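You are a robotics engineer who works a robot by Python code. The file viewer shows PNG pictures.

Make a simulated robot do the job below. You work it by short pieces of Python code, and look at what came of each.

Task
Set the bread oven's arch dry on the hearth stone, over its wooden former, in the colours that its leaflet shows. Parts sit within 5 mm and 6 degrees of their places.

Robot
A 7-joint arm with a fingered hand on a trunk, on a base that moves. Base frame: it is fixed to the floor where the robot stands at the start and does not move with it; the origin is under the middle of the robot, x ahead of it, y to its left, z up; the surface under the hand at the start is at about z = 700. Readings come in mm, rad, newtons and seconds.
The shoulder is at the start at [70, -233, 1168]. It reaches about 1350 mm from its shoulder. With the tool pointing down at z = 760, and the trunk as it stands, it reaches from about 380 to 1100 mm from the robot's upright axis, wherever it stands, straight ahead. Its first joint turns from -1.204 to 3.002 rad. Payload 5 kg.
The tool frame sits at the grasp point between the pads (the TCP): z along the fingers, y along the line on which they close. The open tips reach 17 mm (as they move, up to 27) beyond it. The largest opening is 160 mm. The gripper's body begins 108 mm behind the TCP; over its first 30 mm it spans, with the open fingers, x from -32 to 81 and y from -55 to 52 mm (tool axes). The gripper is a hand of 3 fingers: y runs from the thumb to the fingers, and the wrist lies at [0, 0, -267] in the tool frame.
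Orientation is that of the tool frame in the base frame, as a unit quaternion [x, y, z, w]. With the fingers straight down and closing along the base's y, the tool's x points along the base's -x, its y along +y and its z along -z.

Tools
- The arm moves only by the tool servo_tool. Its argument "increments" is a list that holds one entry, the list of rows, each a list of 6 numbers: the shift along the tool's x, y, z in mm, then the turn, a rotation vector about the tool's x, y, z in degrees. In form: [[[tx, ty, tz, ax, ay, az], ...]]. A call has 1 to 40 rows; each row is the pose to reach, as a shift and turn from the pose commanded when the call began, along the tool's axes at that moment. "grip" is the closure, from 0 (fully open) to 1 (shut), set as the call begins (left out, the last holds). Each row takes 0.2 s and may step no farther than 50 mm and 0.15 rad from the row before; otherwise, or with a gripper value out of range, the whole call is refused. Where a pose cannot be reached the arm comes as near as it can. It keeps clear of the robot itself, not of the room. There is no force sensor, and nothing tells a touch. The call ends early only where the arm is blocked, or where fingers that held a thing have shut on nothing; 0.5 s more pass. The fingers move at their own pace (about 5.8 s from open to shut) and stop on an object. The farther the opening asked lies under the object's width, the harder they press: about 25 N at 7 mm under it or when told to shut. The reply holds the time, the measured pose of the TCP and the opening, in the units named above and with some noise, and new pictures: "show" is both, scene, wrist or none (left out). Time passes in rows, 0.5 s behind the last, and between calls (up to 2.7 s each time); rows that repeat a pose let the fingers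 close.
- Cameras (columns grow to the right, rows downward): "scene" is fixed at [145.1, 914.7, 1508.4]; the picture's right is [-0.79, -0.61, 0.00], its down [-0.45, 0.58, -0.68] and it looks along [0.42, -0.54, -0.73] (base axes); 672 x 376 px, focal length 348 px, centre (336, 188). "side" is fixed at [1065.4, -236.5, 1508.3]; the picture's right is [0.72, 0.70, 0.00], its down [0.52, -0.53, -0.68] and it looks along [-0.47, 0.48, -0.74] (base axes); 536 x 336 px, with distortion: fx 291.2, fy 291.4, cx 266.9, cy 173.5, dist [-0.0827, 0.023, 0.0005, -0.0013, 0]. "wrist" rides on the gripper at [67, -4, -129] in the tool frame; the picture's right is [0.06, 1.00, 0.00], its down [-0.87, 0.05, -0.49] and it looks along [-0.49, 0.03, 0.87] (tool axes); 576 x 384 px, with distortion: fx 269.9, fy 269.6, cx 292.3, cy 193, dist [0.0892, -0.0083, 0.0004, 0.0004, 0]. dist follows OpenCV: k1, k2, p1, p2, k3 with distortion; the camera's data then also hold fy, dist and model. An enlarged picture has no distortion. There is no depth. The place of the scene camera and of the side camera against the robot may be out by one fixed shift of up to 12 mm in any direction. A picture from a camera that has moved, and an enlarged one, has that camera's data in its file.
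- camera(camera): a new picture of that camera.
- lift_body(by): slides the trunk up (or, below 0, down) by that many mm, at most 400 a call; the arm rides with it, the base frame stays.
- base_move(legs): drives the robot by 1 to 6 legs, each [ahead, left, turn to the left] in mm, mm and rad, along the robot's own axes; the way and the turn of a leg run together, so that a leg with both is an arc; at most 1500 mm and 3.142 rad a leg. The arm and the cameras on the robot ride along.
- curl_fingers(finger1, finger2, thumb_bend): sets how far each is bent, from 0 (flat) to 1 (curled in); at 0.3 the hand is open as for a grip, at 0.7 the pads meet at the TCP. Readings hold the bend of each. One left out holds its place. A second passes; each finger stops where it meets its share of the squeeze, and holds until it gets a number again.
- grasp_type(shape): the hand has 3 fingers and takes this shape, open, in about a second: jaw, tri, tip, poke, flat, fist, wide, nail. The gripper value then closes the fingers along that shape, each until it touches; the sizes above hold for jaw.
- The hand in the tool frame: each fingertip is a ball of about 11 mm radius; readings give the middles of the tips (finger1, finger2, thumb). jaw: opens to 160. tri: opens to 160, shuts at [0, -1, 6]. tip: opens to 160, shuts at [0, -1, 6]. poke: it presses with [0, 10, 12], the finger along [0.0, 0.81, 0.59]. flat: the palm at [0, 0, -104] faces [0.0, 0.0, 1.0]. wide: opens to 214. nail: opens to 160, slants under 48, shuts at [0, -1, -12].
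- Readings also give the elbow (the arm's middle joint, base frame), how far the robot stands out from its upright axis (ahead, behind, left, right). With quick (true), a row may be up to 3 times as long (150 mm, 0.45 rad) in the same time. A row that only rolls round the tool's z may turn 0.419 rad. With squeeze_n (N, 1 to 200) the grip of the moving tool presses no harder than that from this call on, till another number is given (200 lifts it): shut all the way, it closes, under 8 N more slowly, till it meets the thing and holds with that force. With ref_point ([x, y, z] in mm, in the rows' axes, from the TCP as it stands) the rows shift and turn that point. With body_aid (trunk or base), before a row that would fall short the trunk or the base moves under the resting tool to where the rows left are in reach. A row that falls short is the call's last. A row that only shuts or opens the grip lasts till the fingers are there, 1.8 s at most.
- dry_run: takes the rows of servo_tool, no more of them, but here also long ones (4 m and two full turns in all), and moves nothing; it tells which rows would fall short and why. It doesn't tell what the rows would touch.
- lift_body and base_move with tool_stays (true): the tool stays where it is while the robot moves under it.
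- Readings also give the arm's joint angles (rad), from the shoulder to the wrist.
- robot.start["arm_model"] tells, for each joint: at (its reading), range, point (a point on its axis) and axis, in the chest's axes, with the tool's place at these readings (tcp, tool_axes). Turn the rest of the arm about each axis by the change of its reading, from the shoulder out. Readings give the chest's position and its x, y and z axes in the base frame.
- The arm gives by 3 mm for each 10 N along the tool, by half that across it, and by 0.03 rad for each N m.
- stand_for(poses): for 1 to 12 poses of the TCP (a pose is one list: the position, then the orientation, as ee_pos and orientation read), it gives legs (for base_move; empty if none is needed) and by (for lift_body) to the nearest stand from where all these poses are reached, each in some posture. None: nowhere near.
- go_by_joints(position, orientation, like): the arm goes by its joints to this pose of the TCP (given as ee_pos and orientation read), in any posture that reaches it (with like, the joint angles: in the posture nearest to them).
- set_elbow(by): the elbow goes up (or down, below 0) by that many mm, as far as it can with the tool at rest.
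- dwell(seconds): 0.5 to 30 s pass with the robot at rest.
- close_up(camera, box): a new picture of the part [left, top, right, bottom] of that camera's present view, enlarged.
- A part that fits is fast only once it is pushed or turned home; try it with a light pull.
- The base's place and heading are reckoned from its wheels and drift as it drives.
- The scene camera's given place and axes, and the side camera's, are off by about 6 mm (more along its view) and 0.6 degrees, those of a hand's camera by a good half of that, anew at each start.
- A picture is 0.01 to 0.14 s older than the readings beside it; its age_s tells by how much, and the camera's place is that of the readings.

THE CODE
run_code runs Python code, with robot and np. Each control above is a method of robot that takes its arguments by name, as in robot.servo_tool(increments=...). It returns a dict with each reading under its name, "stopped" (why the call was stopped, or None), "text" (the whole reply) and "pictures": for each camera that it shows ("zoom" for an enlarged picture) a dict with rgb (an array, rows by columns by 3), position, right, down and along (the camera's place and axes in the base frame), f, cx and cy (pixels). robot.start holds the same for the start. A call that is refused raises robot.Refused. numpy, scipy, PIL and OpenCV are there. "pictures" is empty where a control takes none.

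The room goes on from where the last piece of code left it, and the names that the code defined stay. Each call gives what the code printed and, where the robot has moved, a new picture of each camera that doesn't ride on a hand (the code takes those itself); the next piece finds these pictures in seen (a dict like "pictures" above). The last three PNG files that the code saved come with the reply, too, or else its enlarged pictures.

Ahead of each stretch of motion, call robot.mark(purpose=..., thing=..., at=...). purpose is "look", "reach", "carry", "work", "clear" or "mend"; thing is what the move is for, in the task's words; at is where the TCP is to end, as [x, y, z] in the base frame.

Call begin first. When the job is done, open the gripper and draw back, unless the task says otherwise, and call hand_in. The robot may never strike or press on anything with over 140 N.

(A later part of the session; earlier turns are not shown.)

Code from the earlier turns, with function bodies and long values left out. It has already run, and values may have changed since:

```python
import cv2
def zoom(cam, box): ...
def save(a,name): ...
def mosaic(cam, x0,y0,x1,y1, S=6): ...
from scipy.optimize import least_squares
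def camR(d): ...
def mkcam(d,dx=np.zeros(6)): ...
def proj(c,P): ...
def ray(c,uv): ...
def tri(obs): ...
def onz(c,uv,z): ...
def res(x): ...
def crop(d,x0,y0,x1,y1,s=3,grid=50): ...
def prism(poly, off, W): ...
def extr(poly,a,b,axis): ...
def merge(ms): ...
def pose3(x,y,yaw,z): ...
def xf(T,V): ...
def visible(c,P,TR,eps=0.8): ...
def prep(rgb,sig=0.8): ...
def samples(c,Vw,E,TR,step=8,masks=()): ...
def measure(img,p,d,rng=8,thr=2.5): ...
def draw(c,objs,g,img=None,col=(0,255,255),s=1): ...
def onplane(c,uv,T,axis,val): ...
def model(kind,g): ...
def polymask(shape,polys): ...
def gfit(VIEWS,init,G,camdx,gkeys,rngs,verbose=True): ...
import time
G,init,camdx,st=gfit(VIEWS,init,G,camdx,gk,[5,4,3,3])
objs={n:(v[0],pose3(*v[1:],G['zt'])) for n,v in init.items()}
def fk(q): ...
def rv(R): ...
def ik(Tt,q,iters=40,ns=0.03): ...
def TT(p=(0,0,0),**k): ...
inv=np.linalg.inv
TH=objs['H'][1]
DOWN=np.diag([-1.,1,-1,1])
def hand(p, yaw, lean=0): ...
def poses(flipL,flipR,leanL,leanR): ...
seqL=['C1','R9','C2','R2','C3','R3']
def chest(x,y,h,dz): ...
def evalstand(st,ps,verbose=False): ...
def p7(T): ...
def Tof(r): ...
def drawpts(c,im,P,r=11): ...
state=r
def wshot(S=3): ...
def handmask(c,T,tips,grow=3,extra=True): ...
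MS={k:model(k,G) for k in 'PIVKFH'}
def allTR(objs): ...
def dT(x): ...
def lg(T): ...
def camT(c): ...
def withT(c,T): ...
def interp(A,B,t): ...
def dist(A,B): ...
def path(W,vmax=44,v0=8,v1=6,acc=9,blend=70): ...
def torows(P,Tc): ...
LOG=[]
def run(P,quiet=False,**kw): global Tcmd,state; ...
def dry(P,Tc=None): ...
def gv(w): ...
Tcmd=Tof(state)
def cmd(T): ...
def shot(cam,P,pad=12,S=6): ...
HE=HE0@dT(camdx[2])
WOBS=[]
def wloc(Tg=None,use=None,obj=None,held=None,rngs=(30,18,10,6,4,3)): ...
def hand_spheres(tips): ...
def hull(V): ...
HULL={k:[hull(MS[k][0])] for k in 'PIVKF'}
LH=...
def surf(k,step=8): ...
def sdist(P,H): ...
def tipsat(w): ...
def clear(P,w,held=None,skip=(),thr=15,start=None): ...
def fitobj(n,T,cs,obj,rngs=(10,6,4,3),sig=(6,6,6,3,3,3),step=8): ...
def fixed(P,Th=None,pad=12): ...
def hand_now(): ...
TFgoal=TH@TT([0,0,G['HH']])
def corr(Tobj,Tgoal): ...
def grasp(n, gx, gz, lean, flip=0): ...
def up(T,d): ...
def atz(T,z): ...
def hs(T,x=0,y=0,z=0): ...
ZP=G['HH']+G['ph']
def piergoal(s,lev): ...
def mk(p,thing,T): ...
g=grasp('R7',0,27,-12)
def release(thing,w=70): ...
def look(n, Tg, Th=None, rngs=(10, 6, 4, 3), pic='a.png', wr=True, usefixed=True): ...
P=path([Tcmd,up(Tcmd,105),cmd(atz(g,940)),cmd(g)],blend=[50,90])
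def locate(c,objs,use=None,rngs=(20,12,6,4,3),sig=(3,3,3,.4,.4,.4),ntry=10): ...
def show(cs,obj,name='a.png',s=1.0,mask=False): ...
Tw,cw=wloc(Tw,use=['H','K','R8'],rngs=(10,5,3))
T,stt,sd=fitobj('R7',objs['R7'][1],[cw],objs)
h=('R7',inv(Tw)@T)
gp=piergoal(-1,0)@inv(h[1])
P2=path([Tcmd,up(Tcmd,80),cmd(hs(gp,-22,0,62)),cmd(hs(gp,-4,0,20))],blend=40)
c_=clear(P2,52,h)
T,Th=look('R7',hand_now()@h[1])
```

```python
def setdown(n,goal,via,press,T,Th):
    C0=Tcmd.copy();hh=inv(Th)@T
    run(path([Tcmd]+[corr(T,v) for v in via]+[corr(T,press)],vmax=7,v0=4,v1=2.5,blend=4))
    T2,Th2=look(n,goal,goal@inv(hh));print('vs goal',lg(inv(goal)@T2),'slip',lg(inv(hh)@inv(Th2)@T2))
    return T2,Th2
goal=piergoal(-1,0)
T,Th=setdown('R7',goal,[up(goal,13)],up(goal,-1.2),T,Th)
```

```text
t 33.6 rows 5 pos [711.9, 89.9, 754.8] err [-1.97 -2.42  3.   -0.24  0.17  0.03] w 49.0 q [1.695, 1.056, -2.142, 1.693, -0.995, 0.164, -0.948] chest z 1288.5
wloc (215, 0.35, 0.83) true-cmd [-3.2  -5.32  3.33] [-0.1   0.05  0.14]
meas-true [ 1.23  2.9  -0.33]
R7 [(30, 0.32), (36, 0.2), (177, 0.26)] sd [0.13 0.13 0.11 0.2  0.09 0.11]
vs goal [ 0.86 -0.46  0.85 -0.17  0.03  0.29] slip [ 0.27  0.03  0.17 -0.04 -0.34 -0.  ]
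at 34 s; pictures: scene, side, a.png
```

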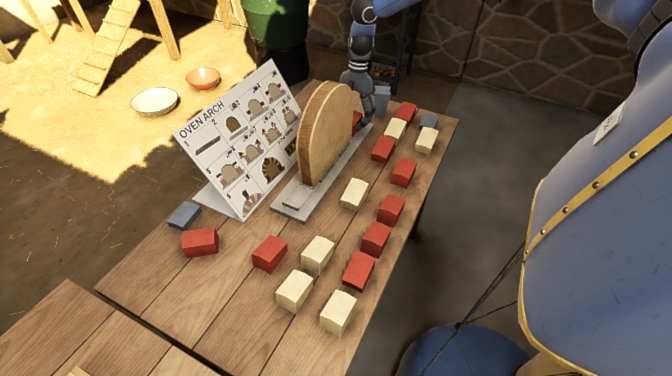

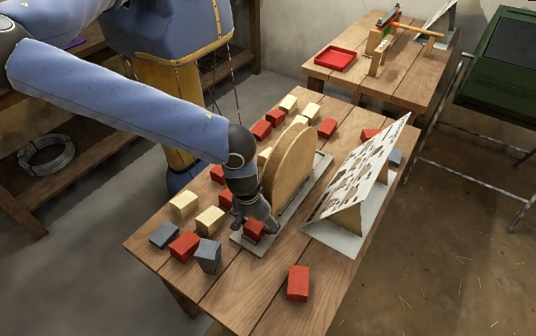

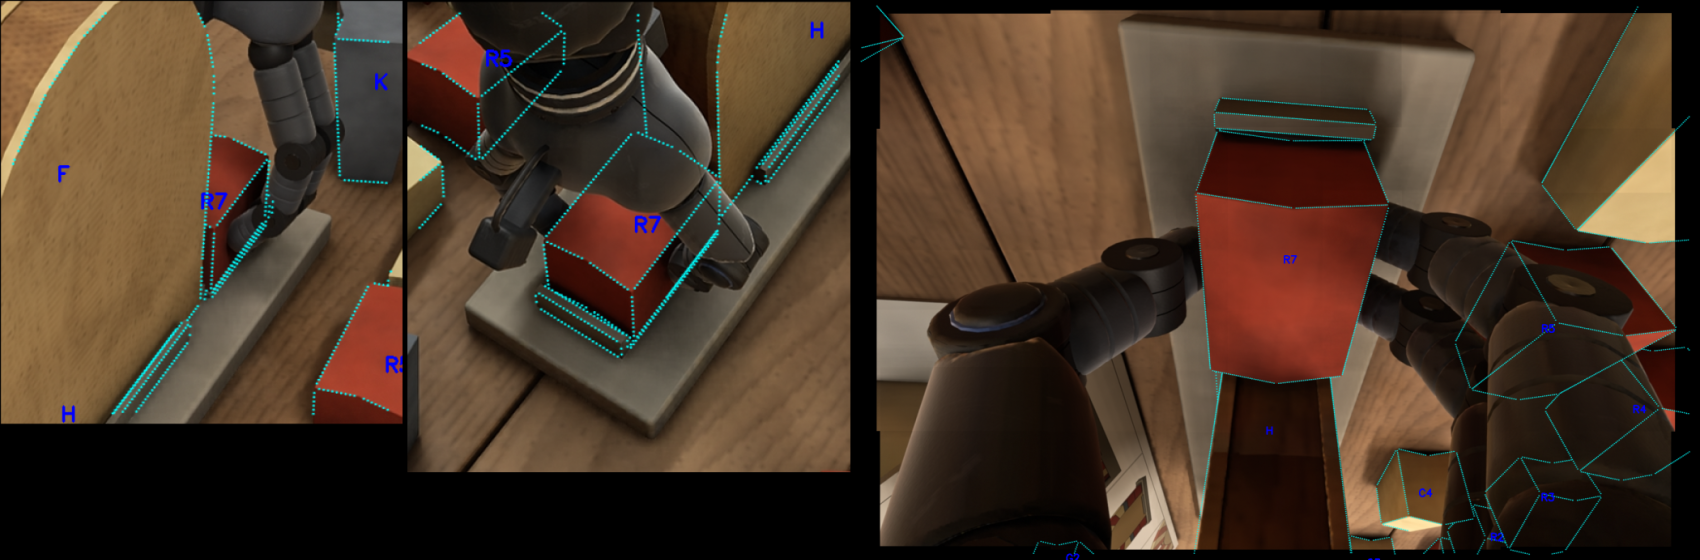

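```python
OFF=np.array([3.8,5,-1.2]);MOFF=np.array([1.8,3.2,-.5])
def piergoal(s,lev): return TH@TT([181.2*s,0,ZP+1.3+48*lev])
def check(P,w,held=None,lim=4,allow={}):
    c_=clear(P,w,held);d=dry(P);print(len(P),c_,d.split('\n')[0])
    for k,v in c_.items(): assert v[0]>allow.get(k,lim),(k,v)
    assert d.startswith('every row'),d
def recheck(n,goal):
    cs=fixed(xf(objs[n][1],MS[objs[n][0]][0]));T,stt,sd=fitobj(n,objs[n][1],cs,objs,rngs=(4,3,2),sig=(1,1,1,.7,.7,.7))
    print('recheck',n,stt,'vs goal',lg(inv(goal)@T),'moved',lg(inv(objs[n][1])@T));return T
def grip_it(n,g):
    Tw,cw=wloc(hand_now(),use=[m for m in objs if m!='F'],rngs=(20,10,5,3));e=lg(inv(g)@Tw);print('hand vs plan',e,'meas-true',Tof(state)[:3,3]-Tw[:3,3])
    assert np.abs(e[:3]).max()<6
    run([Tcmd],grip=1,squeeze_n=25);assert 47<state['gripper_width']<56
    d=wshot();cw=withT(mkcam(d),Tw@HE);cw['mask']=handmask(cw,Tw,state['fingertips']);cw['k']=2
    hh=inv(Tw)@objs[n][1];hh[1,3]=0
    T,stt,sd=fitobj(n,Tw@hh,[cw],objs,rngs=(14,8,4,3));print('in hand',stt,lg(inv(objs[n][1])@T))
    return (n,inv(Tw)@T)
def hover(h,goal):
    T,Th=look(h[0],hand_now()@h[1]);print('vs goal',lg(inv(goal)@T),'slip',lg(inv(h[1])@inv(Th)@T));return T,Th
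GOALS={'F':TFgoal,'R7':piergoal(-1,0)}
g=grasp('R4',0,27,22)
P=path([Tcmd,hs(Tcmd,-12,0,85),cmd(atz(g,840)),cmd(g)],blend=42);check(P,70)
release('red pier brick');mk('reach','red pier brick',cmd(g));run(P)
recheck('R7',GOALS['R7'])
h=grip_it('R4',g);goal=GOALS['R4']=piergoal(1,0);gp=goal@inv(h[1])
P=path([Tcmd,up(Tcmd,110),cmd(hs(gp,40,110,90)),cmd(hs(gp,20,0,70)),cmd(hs(gp,5,0,20))],blend=[50,70,35]);check(P,52,h,allow={('held','table'):0})
mk('carry','red pier brick',cmd(gp));run(P)
T,Th=hover(h,goal)
```

```text
15 {('hand', 'R7'): (7.7, 1), ('hand', 'H'): (14.6, 0), ('hand', 'F'): (-10.5, 5), ('hand', 'R4'): (8.0, 11), ('hand', 'table'): (10.3, 14)} every row is in reach
Traceback (most recent call last):
  File "code28", line 23, in <module>
    P=path([Tcmd,hs(Tcmd,-12,0,85),cmd(atz(g,840)),cmd(g)],blend=42);check(P,70)
                                                                     ~~~~~^^^^^^
  File "code28", line 6, in check
    for k,v in c_.items(): assert v[0]>allow.get(k,lim),(k,v)
                                  ^^^^^^^^^^^^^^^^^^^^^
AssertionError: (('hand', 'F'), (-10.5, 5))
at 34 s; pictures: scene, side
```

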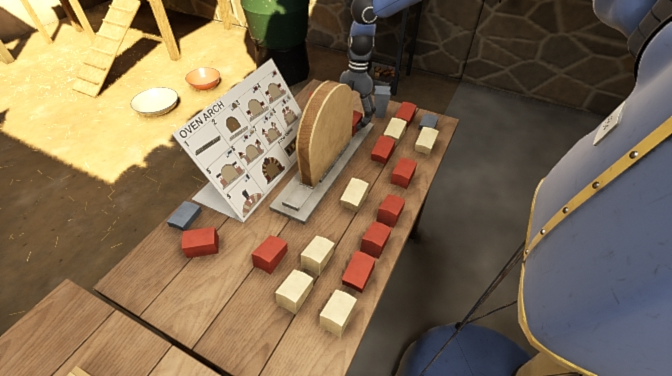

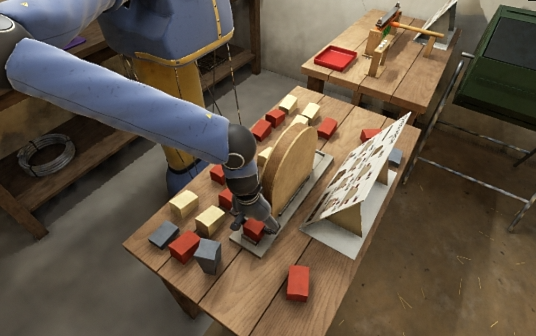

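```python
from scipy.optimize import minimize
def clear_arr(D,w,held):
    S=hand_spheres(tipsat(w));X=S[:,:3];rad=S[:,3]
    if held:
        Y=xf(held[1],surfc[objs[held[0]][0]]);X=np.vstack([X,Y]);rad=np.r_[rad,np.zeros(len(Y))]
    D=np.array(D);W=np.einsum('nij,mj->nmi',D[:,:3,:3],X)+(D[:,None,:3,3]-OFF)
    d=np.full(len(D),60.);d=np.minimum(d,(W[...,2]-rad).min(1)-700.3)
    lo=(W-rad[:,None]).min(1);hi=(W+rad[:,None]).max(1)
    for n,H,a,b in WH:
        if held and n==held[0]:continue
        m=((lo<b+30)&(hi>a-30)).all(1)
        if m.any(): d[m]=np.minimum(d[m],((W[m]@H[:,:3].T+H[:,3]).max(2)-rad).min(1))
    return d
surfc={k:surf(k,16) for k in 'PIVKF'}
def worldhulls():
    out=[('leaf',h,np.array([710,185,700]),np.array([985,645,970])) for h in LH]
    for n,(k,T) in objs.items():
        V=xf(T,MS[k][0])
        for H in HULL[k]:
            N=H[:,:3]@T[:3,:3].T;out.append((n,np.c_[N,H[:,3]-N@T[:3,3]],V.min(0),V.max(0)))
    return out
def plan(A,B,dA,dB,w,held=None,lA=70,lB=70,freeA=45,freeB=45,req=22,vmax=42):
    global WH;WH=worldhulls()
    dA=TH[:3,:3]@np.array(dA,float);dA/=np.linalg.norm(dA);dB=TH[:3,:3]@np.array(dB,float);dB/=np.linalg.norm(dB)
    def way(x):
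        a=lA+abs(x[0]);b=lB+abs(x[1]);A1=TT(dA*a)@A;B1=TT(dB*b)@B
        M=interp(A1,B1,float(np.clip(.5+x[5]/200,0,1)));M[:3,3]=(A1[:3,3]+B1[:3,3])/2+TH[:3,:3]@x[2:5]
        return [A,A1,M,B1,B],[max(a-lA*.6,1),400,max(b-lB*.6,1)]
    def dense(W,bl):
        D=[W[0]]
        for i in range(1,4):
            a,b=dist(W[i-1],W[i]),dist(W[i],W[i+1]);P=interp(W[i],W[i-1],min(.5,bl[i-1]/a));Q=interp(W[i],W[i+1],min(.5,bl[i-1]/b))
            n=int(dist(D[-1],P)/18)+1;L0=D[-1];D+=[interp(L0,P,(j+1)/n) for j in range(n)]
            n=int(dist(P,Q)/18)+2;D+=[interp(interp(P,W[i],t),interp(W[i],Q,t),t) for t in np.arange(1,n+1)/n]
        return D+[interp(D[-1],W[-1],.5),W[-1]]
    def cost(x):
        D=dense(*way(x));ds=np.array([dist(a,b) for a,b in zip(D,D[1:])]);s=np.r_[0,np.cumsum(ds)]
        rq=np.clip(0.4*np.minimum(s-freeA,s[-1]-s-freeB)+6,0,req)
        return s[-1]+0.25*np.sum(np.maximum(rq-clear_arr(D,w,held),0)**2*np.r_[ds,0])+0.05*np.abs(x).sum()
    c0=[np.array(v,float) for v in([0]*6,[25,25,0,0,0,0],[20,20,0,0,50,0],[10,10,0,90,20,0],[20,20,0,170,20,0],[10,10,70,60,20,0],[10,10,-70,60,20,0],[10,10,140,60,20,0],[10,10,-140,60,20,0],[40,40,0,0,150,0],[80,80,0,0,200,0])]
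    cs=[cost(x) for x in c0];x=c0[int(np.argmin(cs))];cb=min(cs)
    for st in(40,40,20,20,10):
        for i in range(6):
            for sg in(1,-1):
                y=x.copy();y[i]+=sg*st;cy=cost(y)
                if cy<cb:x,cb=y,cy;break
    W,bl=way(x);print('plan',x,round(cb));return path(W,blend=bl,vmax=vmax)
t_=time.time();P=plan(Tcmd,cmd(g),[-.15,0,1],[0,0,1],70);print(time.time()-t_);check(P,70)
```

```text
plan [ 10.   0. -70.  20. -20.   0.] 436
0.44555044174194336
15 {('hand', 'R7'): (7.7, 1), ('hand', 'H'): (14.6, 0), ('hand', 'R4'): (7.5, 11), ('hand', 'table'): (10.3, 14)} every row is in reach
at 34 s; pictures: scene, side
```

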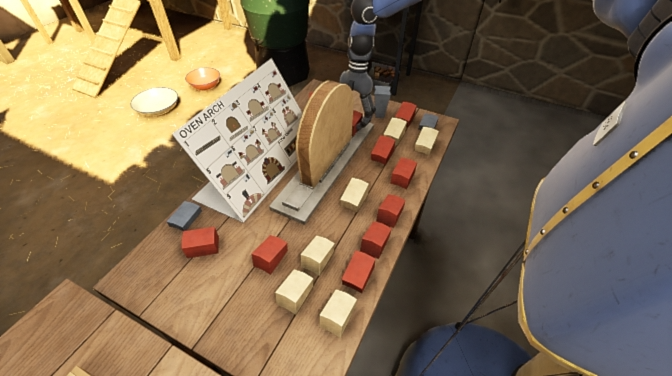

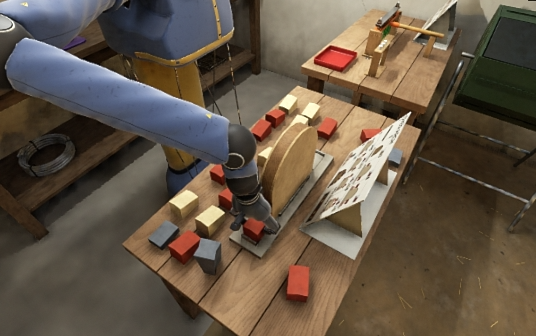

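```python
release('red pier brick');mk('reach','red pier brick',cmd(g));run(P)
recheck('R7',GOALS['R7'])
h=grip_it('R4',g);goal=GOALS['R4']=piergoal(1,0);gp=goal@inv(h[1])
P=plan(Tcmd,cmd(hs(gp,5,0,20)),[0,0,1],[.35,0,1],52,h,lA=50,lB=35,freeA=15,freeB=0);check(P,52,h,allow={('held','table'):0})
mk('carry','red pier brick',cmd(gp));run(P)
T,Th=hover(h,goal)
```

```text
t 34.8 rows 1 pos [710.7, 89.2, 752.8] err [-3.17 -3.12  1.   -0.09  0.34  0.04] w 69.4 q [1.691, 1.054, -2.142, 1.691, -0.991, 0.162, -0.946] chest z 1288.3
t 38.3 rows 15 pos [448.4, 175.7, 734.0] err [-0.65 -0.6   1.99 -0.06  0.3  -0.01] w 69.6 q [1.709, 0.592, -2.395, 2.299, -1.314, -0.356, 0.11] chest z 1285.0
recheck R7 [(42, 0.25), (93, 0.16)] vs goal [ 0.88 -0.59  0.03 -0.14 -0.05  0.41] moved [-0.18 -0.13 -0.12  0.03 -0.08  0.12]
wloc (280, 0.48, 0.79) true-cmd [-2.77 -3.63  3.05] [-0.2   0.36  0.05]
hand vs plan [-0.38 -1.26 -2.15 -0.34  0.13 -0.19] meas-true [ 2.11  3.04 -1.06]
t 39.9 rows 1 pos [448.5, 176.4, 734.9] err [-0.55  0.1   2.89  0.04  0.25  0.07] w 48.8 q [1.71, 0.593, -2.395, 2.299, -1.314, -0.356, 0.108] chest z 1284.9
in hand [(140, 0.2)] [ 0.65 -0.44  0.55  0.41 -0.2  -0.07]
plan [ 10.  10. 120.  60.  20.   0.] 517
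16 {('hand', 'table'): (14.6, 0), ('held', 'table'): (3.2, 0), ('held', 'F'): (10.2, 15), ('held', 'H'): (8.6, 15)} every row is in reach
t 44.1 rows 16 pos [644.7, 455.7, 777.1] err [-0.44 -0.85 -0.51  0.2   0.14 -0.24] w 49.1 q [1.792, 0.122, -2.299, 1.709, -1.243, 0.112, -0.061] chest z 1286.7
wloc (126, 0.15, 0.87) true-cmd [-2.31 -4.38 -0.76] [ 0.13  0.13 -0.13]
meas-true [1.87 3.53 0.25]
R4 [(45, 0.43), (35, 0.45), (140, 0.12)] sd [0.17 0.21 0.12 0.29 0.24 0.07]
vs goal [ 4.95 -1.77 18.35 -0.03  0.39 -0.01] slip [-0.48 -0.26  0.32 -0.14  0.54  0.12]
at 44 s; pictures: scene, side, a.png
```

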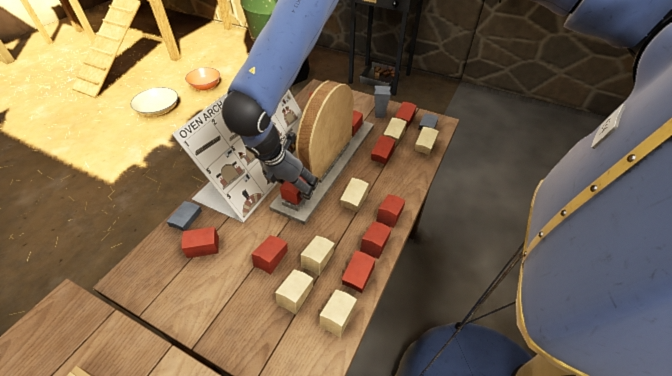

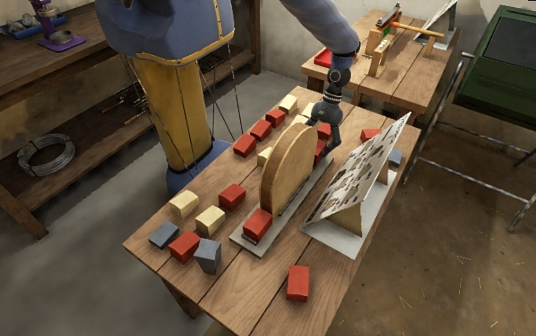

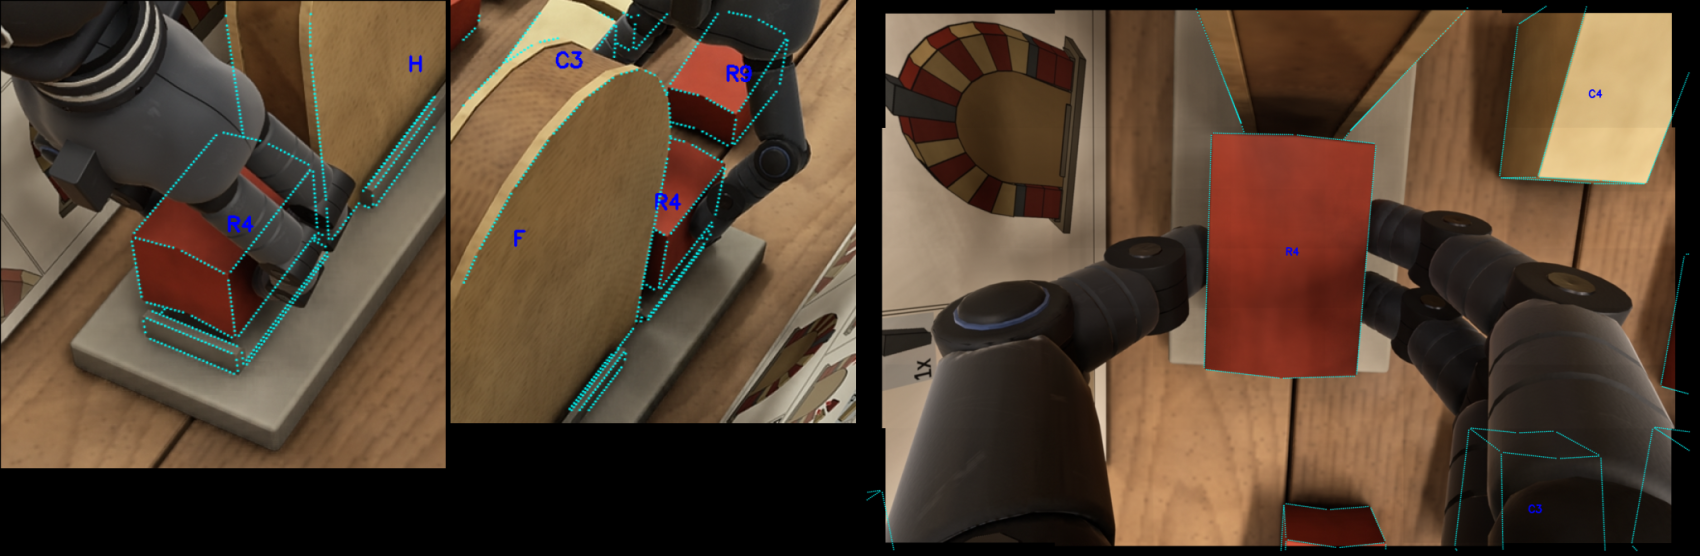

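```python
def edgeobs(c,k,T,TR,rng,step):
    V,E,Tr=MS[k];S=samples(c,xf(T,V),E,TR,step=step)
    if S is None:return None
    if 'img' not in c:c['img']=prep(c['rgb'])
    a,b,t,p,d=S;q,nn,ok=measure(c['img'],p,d,rng=rng,thr=2.2)
    return ((V[a]*(1-t[:,None])+V[b]*t[:,None])[ok],q[ok],nn[ok]) if ok.sum() else None
def look(n,Tg,Th=None,pic='a.png',hh=None):
    Th=hand_now() if Th is None else Th;k=objs[n][0];objs[n]=(k,Tg);hh=inv(Th)@Tg
    Tw,cw=wloc(Th,use=[m for m in objs if m not in(n,'F')],rngs=(14,8,4,3));cw['k']=2
    if not(np.linalg.norm(Tw[:3,3]-Th[:3,3])<6 and WOBS[-1]['st'][2]>0.55): print('hand camera fit weak');Tw=Th;cw=withT(cw,Th@HE)
    T,stt,sd=fitobj(n,Tw@hh,[cw],objs,rngs=(8,4,2),sig=(2,2,2,2,2,2));hh=inv(Tw)@T
    cf=fixed(xf(Tg,MS[k][0]),Tw,pad=22)
    x=np.zeros(12)
    for rng in(7,4,3,2):
        Tx=Tw@dT(x[:6]);To=Tx@hh@dT(x[6:]);objs[n]=(k,To);TR=allTR(objs);c=withT(cw,Tx@HE)
        st=[]
        for m,(km,Tm) in objs.items():
            if m==n:continue
            o=edgeobs(c,km,Tm,TR,rng*2,16 if m!='F' else 30)
            if o:st.append((xf(Tm,o[0]),o[1],o[2]))
        st=[np.vstack(a) for a in zip(*st)] if st else None
        ow=edgeobs(c,k,To,TR,4,12);of=[(c_,edgeobs(c_,k,To,TR,rng,6)) for c_ in cf]
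        def f(x):
            Tx=Tw@dT(x[:6]);To=Tx@hh@dT(x[6:]);c=withT(cw,Tx@HE);r=[]
            for c_,o in of:
                if o:r.append(np.sum((proj(c_,xf(To,o[0]))-o[1])*o[2],1))
            if ow:r.append(np.sum((proj(c,xf(To,ow[0]))-ow[1])*ow[2],1)/2)
            if st:r.append(np.sum((proj(c,st[0])-st[1])*st[2],1)/2)
            return r
        s=least_squares(lambda x:np.concatenate(f(x)+[lg(inv(Th)@Tw@dT(x[:6]))/[2,2,2,.3,.3,.3],x[6:]/2]),x,loss='cauchy',f_scale=max(.6,rng/4));x=s.x
    Tx=Tw@dT(x[:6]);To=Tx@hh@dT(x[6:]);objs[n]=(k,To)
    print(n,[(len(r),round(float(np.median(np.abs(r))),2)) for r in f(x)],'meas-true',Tof(state)[:3,3]-Tx[:3,3])
    if pic: show(cf+[withT(cw,Tx@HE)],objs,pic,1.2)
    return To,Tx
T,Th=hover(h,goal)
T,Th=setdown('R4',goal,[up(goal,12)],up(goal,-1.0),T,Th)
```

```text
wloc (126, 0.15, 0.87) true-cmd [-2.3  -4.38 -0.77] [ 0.13  0.13 -0.13]
R4 [(58, 0.31), (44, 0.34), (93, 0.12), (126, 0.11)] meas-true [1.91 3.64 0.02]
vs goal [ 4.82 -1.85 18.53 -0.26  0.46 -0.03] slip [-0.52 -0.36  0.28 -0.29  0.64  0.11]
t 45.4 rows 4 pos [642.0, 448.4, 758.8] err [-2.42 -2.83  0.69  0.11  0.01 -0.22] w 49.1 q [1.77, 0.131, -2.306, 1.702, -1.229, 0.093, -0.068] chest z 1286.7
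wloc (105, 0.25, 0.86) true-cmd [-3.87 -3.95  0.27] [ 0.22 -0.    0.01]
R4 [(43, 0.37), (34, 0.22), (93, 0.1), (118, 0.1)] meas-true [ 0.6   1.24 -0.08]
vs goal [ 0.27  0.69  0.28  0.17  0.37 -0.  ] slip [-0.23  0.1  -0.03  0.13  0.32  0.01]
at 45 s; pictures: scene, side, a.png
```

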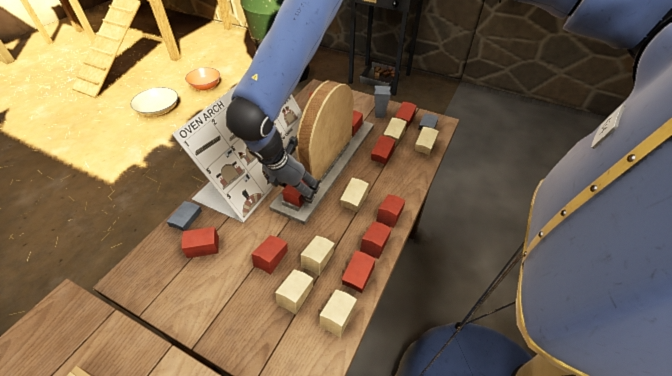

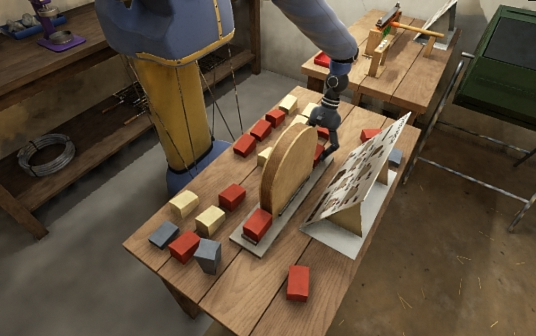

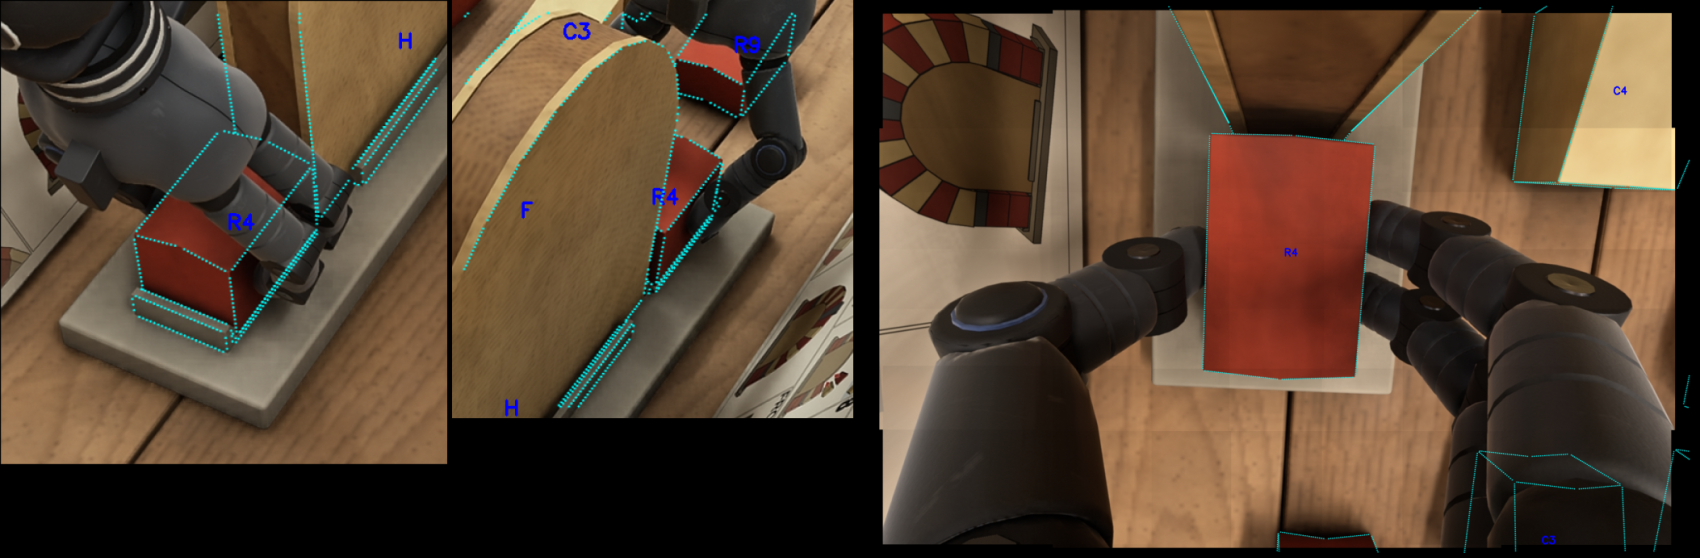

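```python
def fetch(prev,prevname,dA,n,name,g,goal,hov,dB,dG=(0,0,1),w=70,lA=70,lG=70,freeA=45,allow={},dL=(0,0,1),lB=35,wrel=None):
    global h,T,Th
    P=plan(Tcmd,cmd(g),dA,dG,w,lA=lA,lB=lG,freeA=freeA);check(P,w,allow=allow)
    release(prevname,wrel or w);mk('reach',name,cmd(g));run(P,grip=gv(w))
    Tp=recheck(prev,GOALS[prev])
    if np.abs(lg(inv(objs[prev][1])@Tp)).max()<3: objs[prev]=(objs[prev][0],interp(objs[prev][1],Tp,0.8))
    else: raise RuntimeError('placed part moved')
    h=grip_it(n,g);GOALS[n]=goal
    carry(name,goal,hov,dB,dL,lB,allow)
def carry(name,goal,hov,dB,dL=(0,0,1),lB=35,allow={}):
    global T,Th
    gp=goal@inv(h[1])
    P=plan(Tcmd,cmd(hs(gp,*hov)),dL,dB,52,h,lA=50,lB=lB,freeA=15,freeB=0);check(P,52,h,allow={('held','table'):-1,**allow})
    mk('carry',name,cmd(gp));run(P)
    T,Th=hover(h,goal)
fetch('R4','red pier brick',[.3,0,1],'R10','red pier brick',grasp('R10',0,27,18),piergoal(1,1),(5,0,12),[.4,0,1])
```

```text
plan [10. 20.  0. 10. 40.  0.] 456
15 {('hand', 'R4'): (7.9, 1), ('hand', 'H'): (13.7, 0), ('hand', 'R10'): (8.0, 11), ('hand', 'table'): (11.2, 14)} would fall short: row 11, 12, 13, 14, 15 (row 11: the arm would meet the robot's body; short by 3.0 mm and 0.0 rad; another posture of the arm reaches the last pose; with body_aid the robot looks for a place from which the rows are in reach)
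Traceback (most recent call last):
  File "code32", line 17, in <module>
    fetch('R4','red pier brick',[.3,0,1],'R10','red pier brick',grasp('R10',0,27,18),piergoal(1,1),(5,0,12),[.4,0,1])
    ~~~~~^^^^^^^^^^^^^^^^^^^^^^^^^^^^^^^^^^^^^^^^^^^^^^^^^^^^^^^^^^^^^^^^^^^^^^^^^^^^^^^^^^^^^^^^^^^^^^^^^^^^^^^^^^^^
  File "code32", line 4, in fetch
    P=plan(Tcmd,cmd(g),dA,dG,w,lA=lA,lB=lG,freeA=freeA);check(P,w,allow=allow)
                                                        ~~~~~^^^^^^^^^^^^^^^^^
  File "code28", line 7, in check
    assert d.startswith('every row'),d
           ~~~~~~~~~~~~^^^^^^^^^^^^^
AssertionError: would fall short: row 11, 12, 13, 14, 15 (row 11: the arm would meet the robot's body; short by 3.0 mm and 0.0 rad; another posture of the arm reaches the last pose; with body_aid the robot looks for a place from which the rows are in reach)
fingertips at the last pose, as now bent (base frame): [[703.0, 739.0, 731.0], [722.0, 760.0, 722.0], [766.0, 704.0, 729.0]]
at 45 s; pictures: scene, side
```

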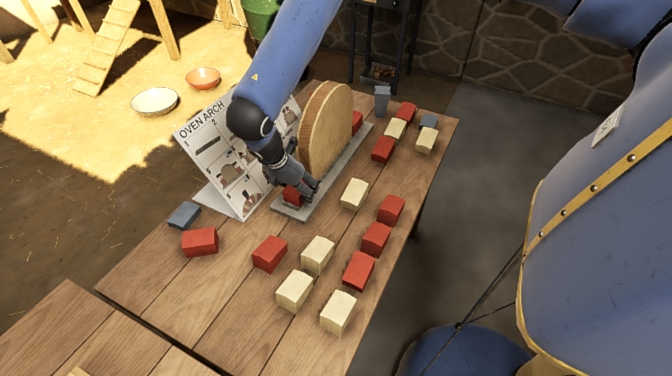

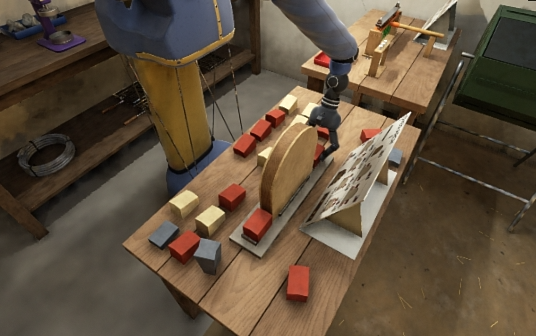

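```python
def dr(*Ts):
    t=robot.dry_run(increments=[torows([cmd(T) for T in Ts],Tcmd)])['text'].split('\n')[0];return 'ok' if t.startswith('every') else t[17:190]
S0=TT(-OFF)@up(Tcmd,100)
for ln_ in(0,5,10,14,18):
    g_=grasp('R10',0,27,ln_);h_=('R10',inv(g_)@objs['R10'][1]);gp_=cmd(piergoal(1,1)@inv(h_[1]))
    print('R10',ln_,dr(S0,up(g_,90),g_),clear([gp_],70,h_,start=hs(gp_,15,0,40)))
for fl in(0,1):
  for ln_ in(-10,0,10):
    g_=grasp('G2',0,14,ln_,fl);print('G2',fl,ln_,dr(S0,S0@TT(z=90*fl),up(g_,90),g_))
for n in seqL:
    for ln_ in(0,15,30,40):
        g_=grasp(n,4,26,ln_);print(n,ln_,dr(S0,up(g_,90),g_))
```

```text
R10 0 ok {('held', 'F'): (4.1, 0), ('hand', 'F'): (-5.9, 0), ('held', 'R4'): (-0.1, 0)}
R10 5 ok {('held', 'F'): (4.1, 0), ('held', 'R4'): (-0.1, 0), ('hand', 'F'): (7.5, 0)}
R10 10 ok {('held', 'F'): (4.1, 0), ('held', 'R4'): (-0.1, 0)}
R10 14 ok {('held', 'F'): (4.1, 0), ('held', 'R4'): (-0.1, 0)}
R10 18  row 3 (row 3: the arm would meet the robot's body; short by 78.0 mm and 0.0 rad; another posture of the arm reaches the last pose; with body_aid the robot looks for a place {('held', 'F'): (4.1, 0), ('held', 'R4'): (-0.1, 0), ('hand', 'R4'): (14.2, 0)}
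G2 0 -10 ok
G2 0 0 ok
G2 0 10 ok
G2 1 -10 ok
G2 1 0 ok
G2 1 10 ok
C1 0 ok
C1 15 ok
C1 30  row 3 (row 3: the arm would meet the robot's body; short by 22.0 mm and 0.0 rad; the last pose is in reach with the trunk moved by -50.0 mm; with body_aid the robot looks f
C1 40  row 2, 3 (row 2: the arm would meet the robot's body; short by 68.0 mm and 0.052 rad; no clear posture reaches the last pose from here; it does with the base 0.0 mm ahead a
R9 0 ok
R9 15 ok
R9 30 ok
R9 40  row 2, 3 (row 2: the arm would meet the robot's body; short by 18.0 mm and 0.035 rad; no clear posture reaches the last pose from here; it does with the base 71.0 mm ahead 
C2 0 ok
C2 15 ok
C2 30 ok
C2 40  row 2, 3 (row 2: the arm would meet the robot's body; short by 54.0 mm and 0.07 rad; no clear posture reaches the last pose from here; it does with the base 0.0 mm ahead an
R2 0 ok
R2 15 ok
R2 30 ok
R2 40 ok
C3 0 ok
C3 15 ok
C3 30 ok
C3 40 ok
R3 0 ok
R3 15 ok
R3 30 ok
R3 40 ok
at 45 s; pictures: scene, side
```

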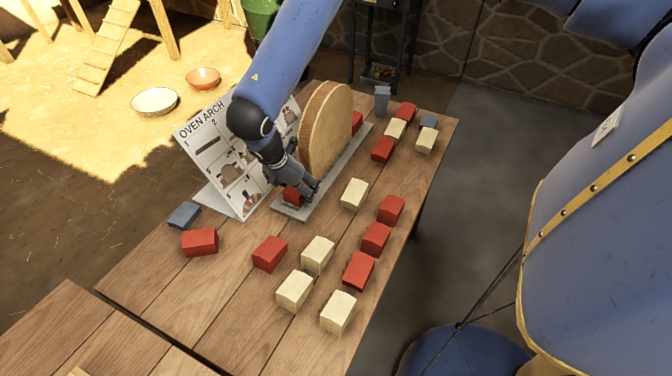

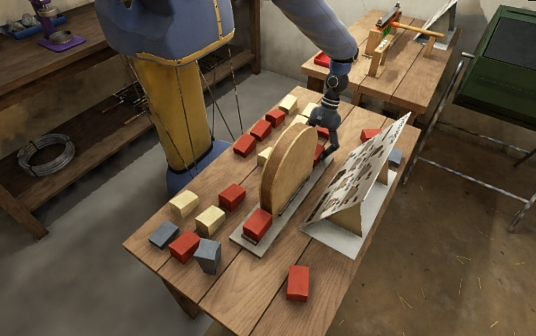

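```python
fetch('R4','red pier brick',[.3,0,1],'R10','red pier brick',grasp('R10',2,26,10),piergoal(1,1),(5,0,12),[.4,0,1])
```

```text
plan [  0.  10.  30.  40. -30.   0.] 439
15 {('hand', 'R4'): (7.9, 1), ('hand', 'H'): (13.6, 0), ('hand', 'R10'): (8.0, 11), ('hand', 'table'): (12.2, 14)} every row is in reach
t 46.5 rows 1 pos [641.5, 447.9, 758.3] err [-2.92 -3.33  0.19  0.24  0.34 -0.28] w 69.1 q [1.768, 0.131, -2.306, 1.702, -1.227, 0.093, -0.068] chest z 1286.7
t 50.0 rows 15 pos [742.6, 732.4, 760.7] err [-0.08  1.95 29.35  4.33  2.34  0.87] w 70.3 q [1.573, -0.199, -2.176, 0.808, -1.225, 0.538, 0.361] chest z 1287.1
t: 50.0
ee_pos: [742.6, 732.4, 760.7]
orientation: [-0.423, 0.903, 0.006, -0.082]
gripper_width: 70.3
shape: jaw
bend: [0.52, 0.55, 0.52]
fingertips: [[15.4, 46.3, 5.3], [-14.6, 44.8, 0.5], [0.0, -47.3, 4.7]]
joint angles: [1.573, -0.199, -2.176, 0.808, -1.225, 0.538, 0.361]
elbow: [542.3, 435.5, 1267.1]
joints allow a turn about the tool's z of: [2.793, -3.665]
trunk travel left (down, up): [-678.0, 262.0]
robot x, y, heading: [-78.1, 413.5, 0.186]
stands out: [972.0, 280.0, 280.0, 318.0]
chest position: [-79.5, 407.6, 1287.1]
chest axes: [[0.9822, 0.1878, 0.001], [-0.1878, 0.9822, 0.0027], [-0.0005, -0.0028, 1.0]]
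recheck R4 [(90, 0.13), (40, 0.33)] vs goal [ 0.15  0.76  0.4  -0.85  0.25 -0.11] moved [-0.12  0.07  0.12 -1.02 -0.12 -0.11]
wloc (151, 0.31, 0.28) true-cmd [-1.18  0.53 29.58] [4.24 2.3  1.18]
hand vs plan [ -0.88   1.66 -28.98  -4.25  -1.69  -1.94] meas-true [ 1.1   1.42 -0.24]
Traceback (most recent call last):
  File "code34", line 2, in <module>
    fetch('R4','red pier brick',[.3,0,1],'R10','red pier brick',grasp('R10',2,26,10),piergoal(1,1),(5,0,12),[.4,0,1])
    ~~~~~^^^^^^^^^^^^^^^^^^^^^^^^^^^^^^^^^^^^^^^^^^^^^^^^^^^^^^^^^^^^^^^^^^^^^^^^^^^^^^^^^^^^^^^^^^^^^^^^^^^^^^^^^^^^
  File "code32", line 9, in fetch
    h=grip_it(n,g);GOALS[n]=goal
  File "code28", line 13, in grip_it
    assert np.abs(e[:3]).max()<6
           ^^^^^^^^^^^^^^^^^^^^^
AssertionError
at 50 s; pictures: scene, side, 571_zoom.png, 572_zoom.png, 573_zoom.png
```

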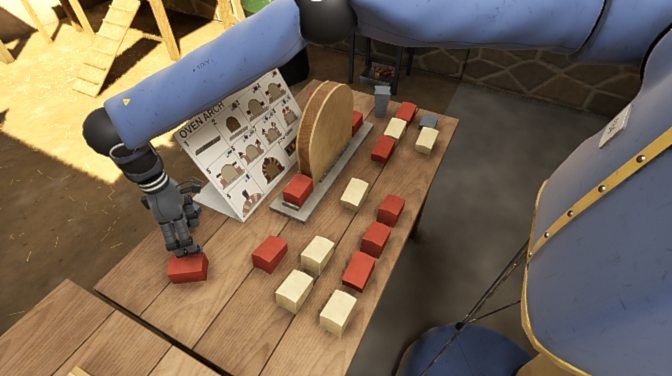

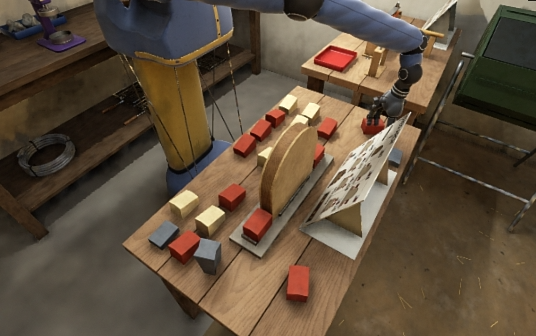

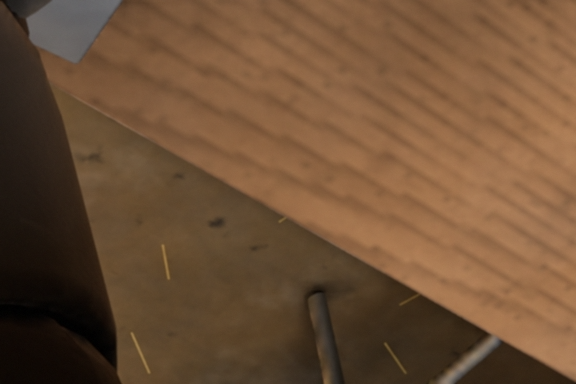

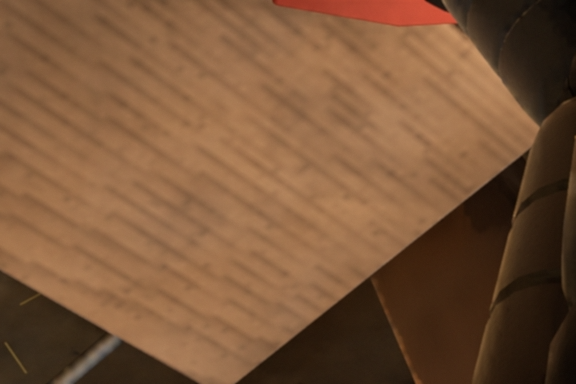

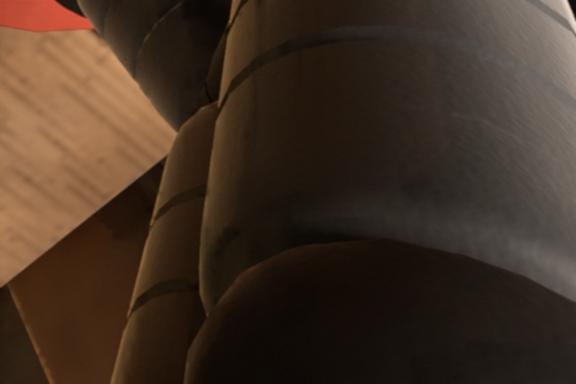

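```python
print(np.array([np.r_[p[:3,3]] for p in plan(LOG[-2]['cmd'],Tcmd,[.3,0,1],(0,0,1),70)]))
PP_=np.array([[640,680,700],[900,850,700],[640,850,700],[900,650,900],[640,850,900]])
cs=fixed(PP_,pad=5)
d=wshot();cw=withT(mkcam(d),hand_now()@HE)
save(crop(draw(cs[0],objs,G),0,0,cs[0]['rgb'].shape[1],cs[0]['rgb'].shape[0],1.3),'a.png');save(crop(draw(cs[1],objs,G),0,0,cs[1]['rgb'].shape[1],cs[1]['rgb'].shape[0],2),'b.png');save(draw(cw,objs,G),'c.png')
```

```text
plan [  0.  10.  30.  40. -30.   0.] 439
[[643.78 454.66 769.74]
 [642.69 460.4  789.23]
 [641.41 472.61 814.52]
 [642.18 507.71 816.23]
 [643.75 546.67 806.76]
 [648.3  584.4  799.22]
 [658.82 619.19 795.67]
 [675.32 651.04 796.12]
 [697.74 679.98 800.52]
 [722.49 707.77 806.28]
 [740.99 728.55 790.55]
 [742.68 730.45 765.51]
 [742.68 730.45 749.04]
 [742.68 730.45 738.33]
 [742.68 730.45 731.35]]
at 50 s; pictures: a.png, b.png, c.png
```

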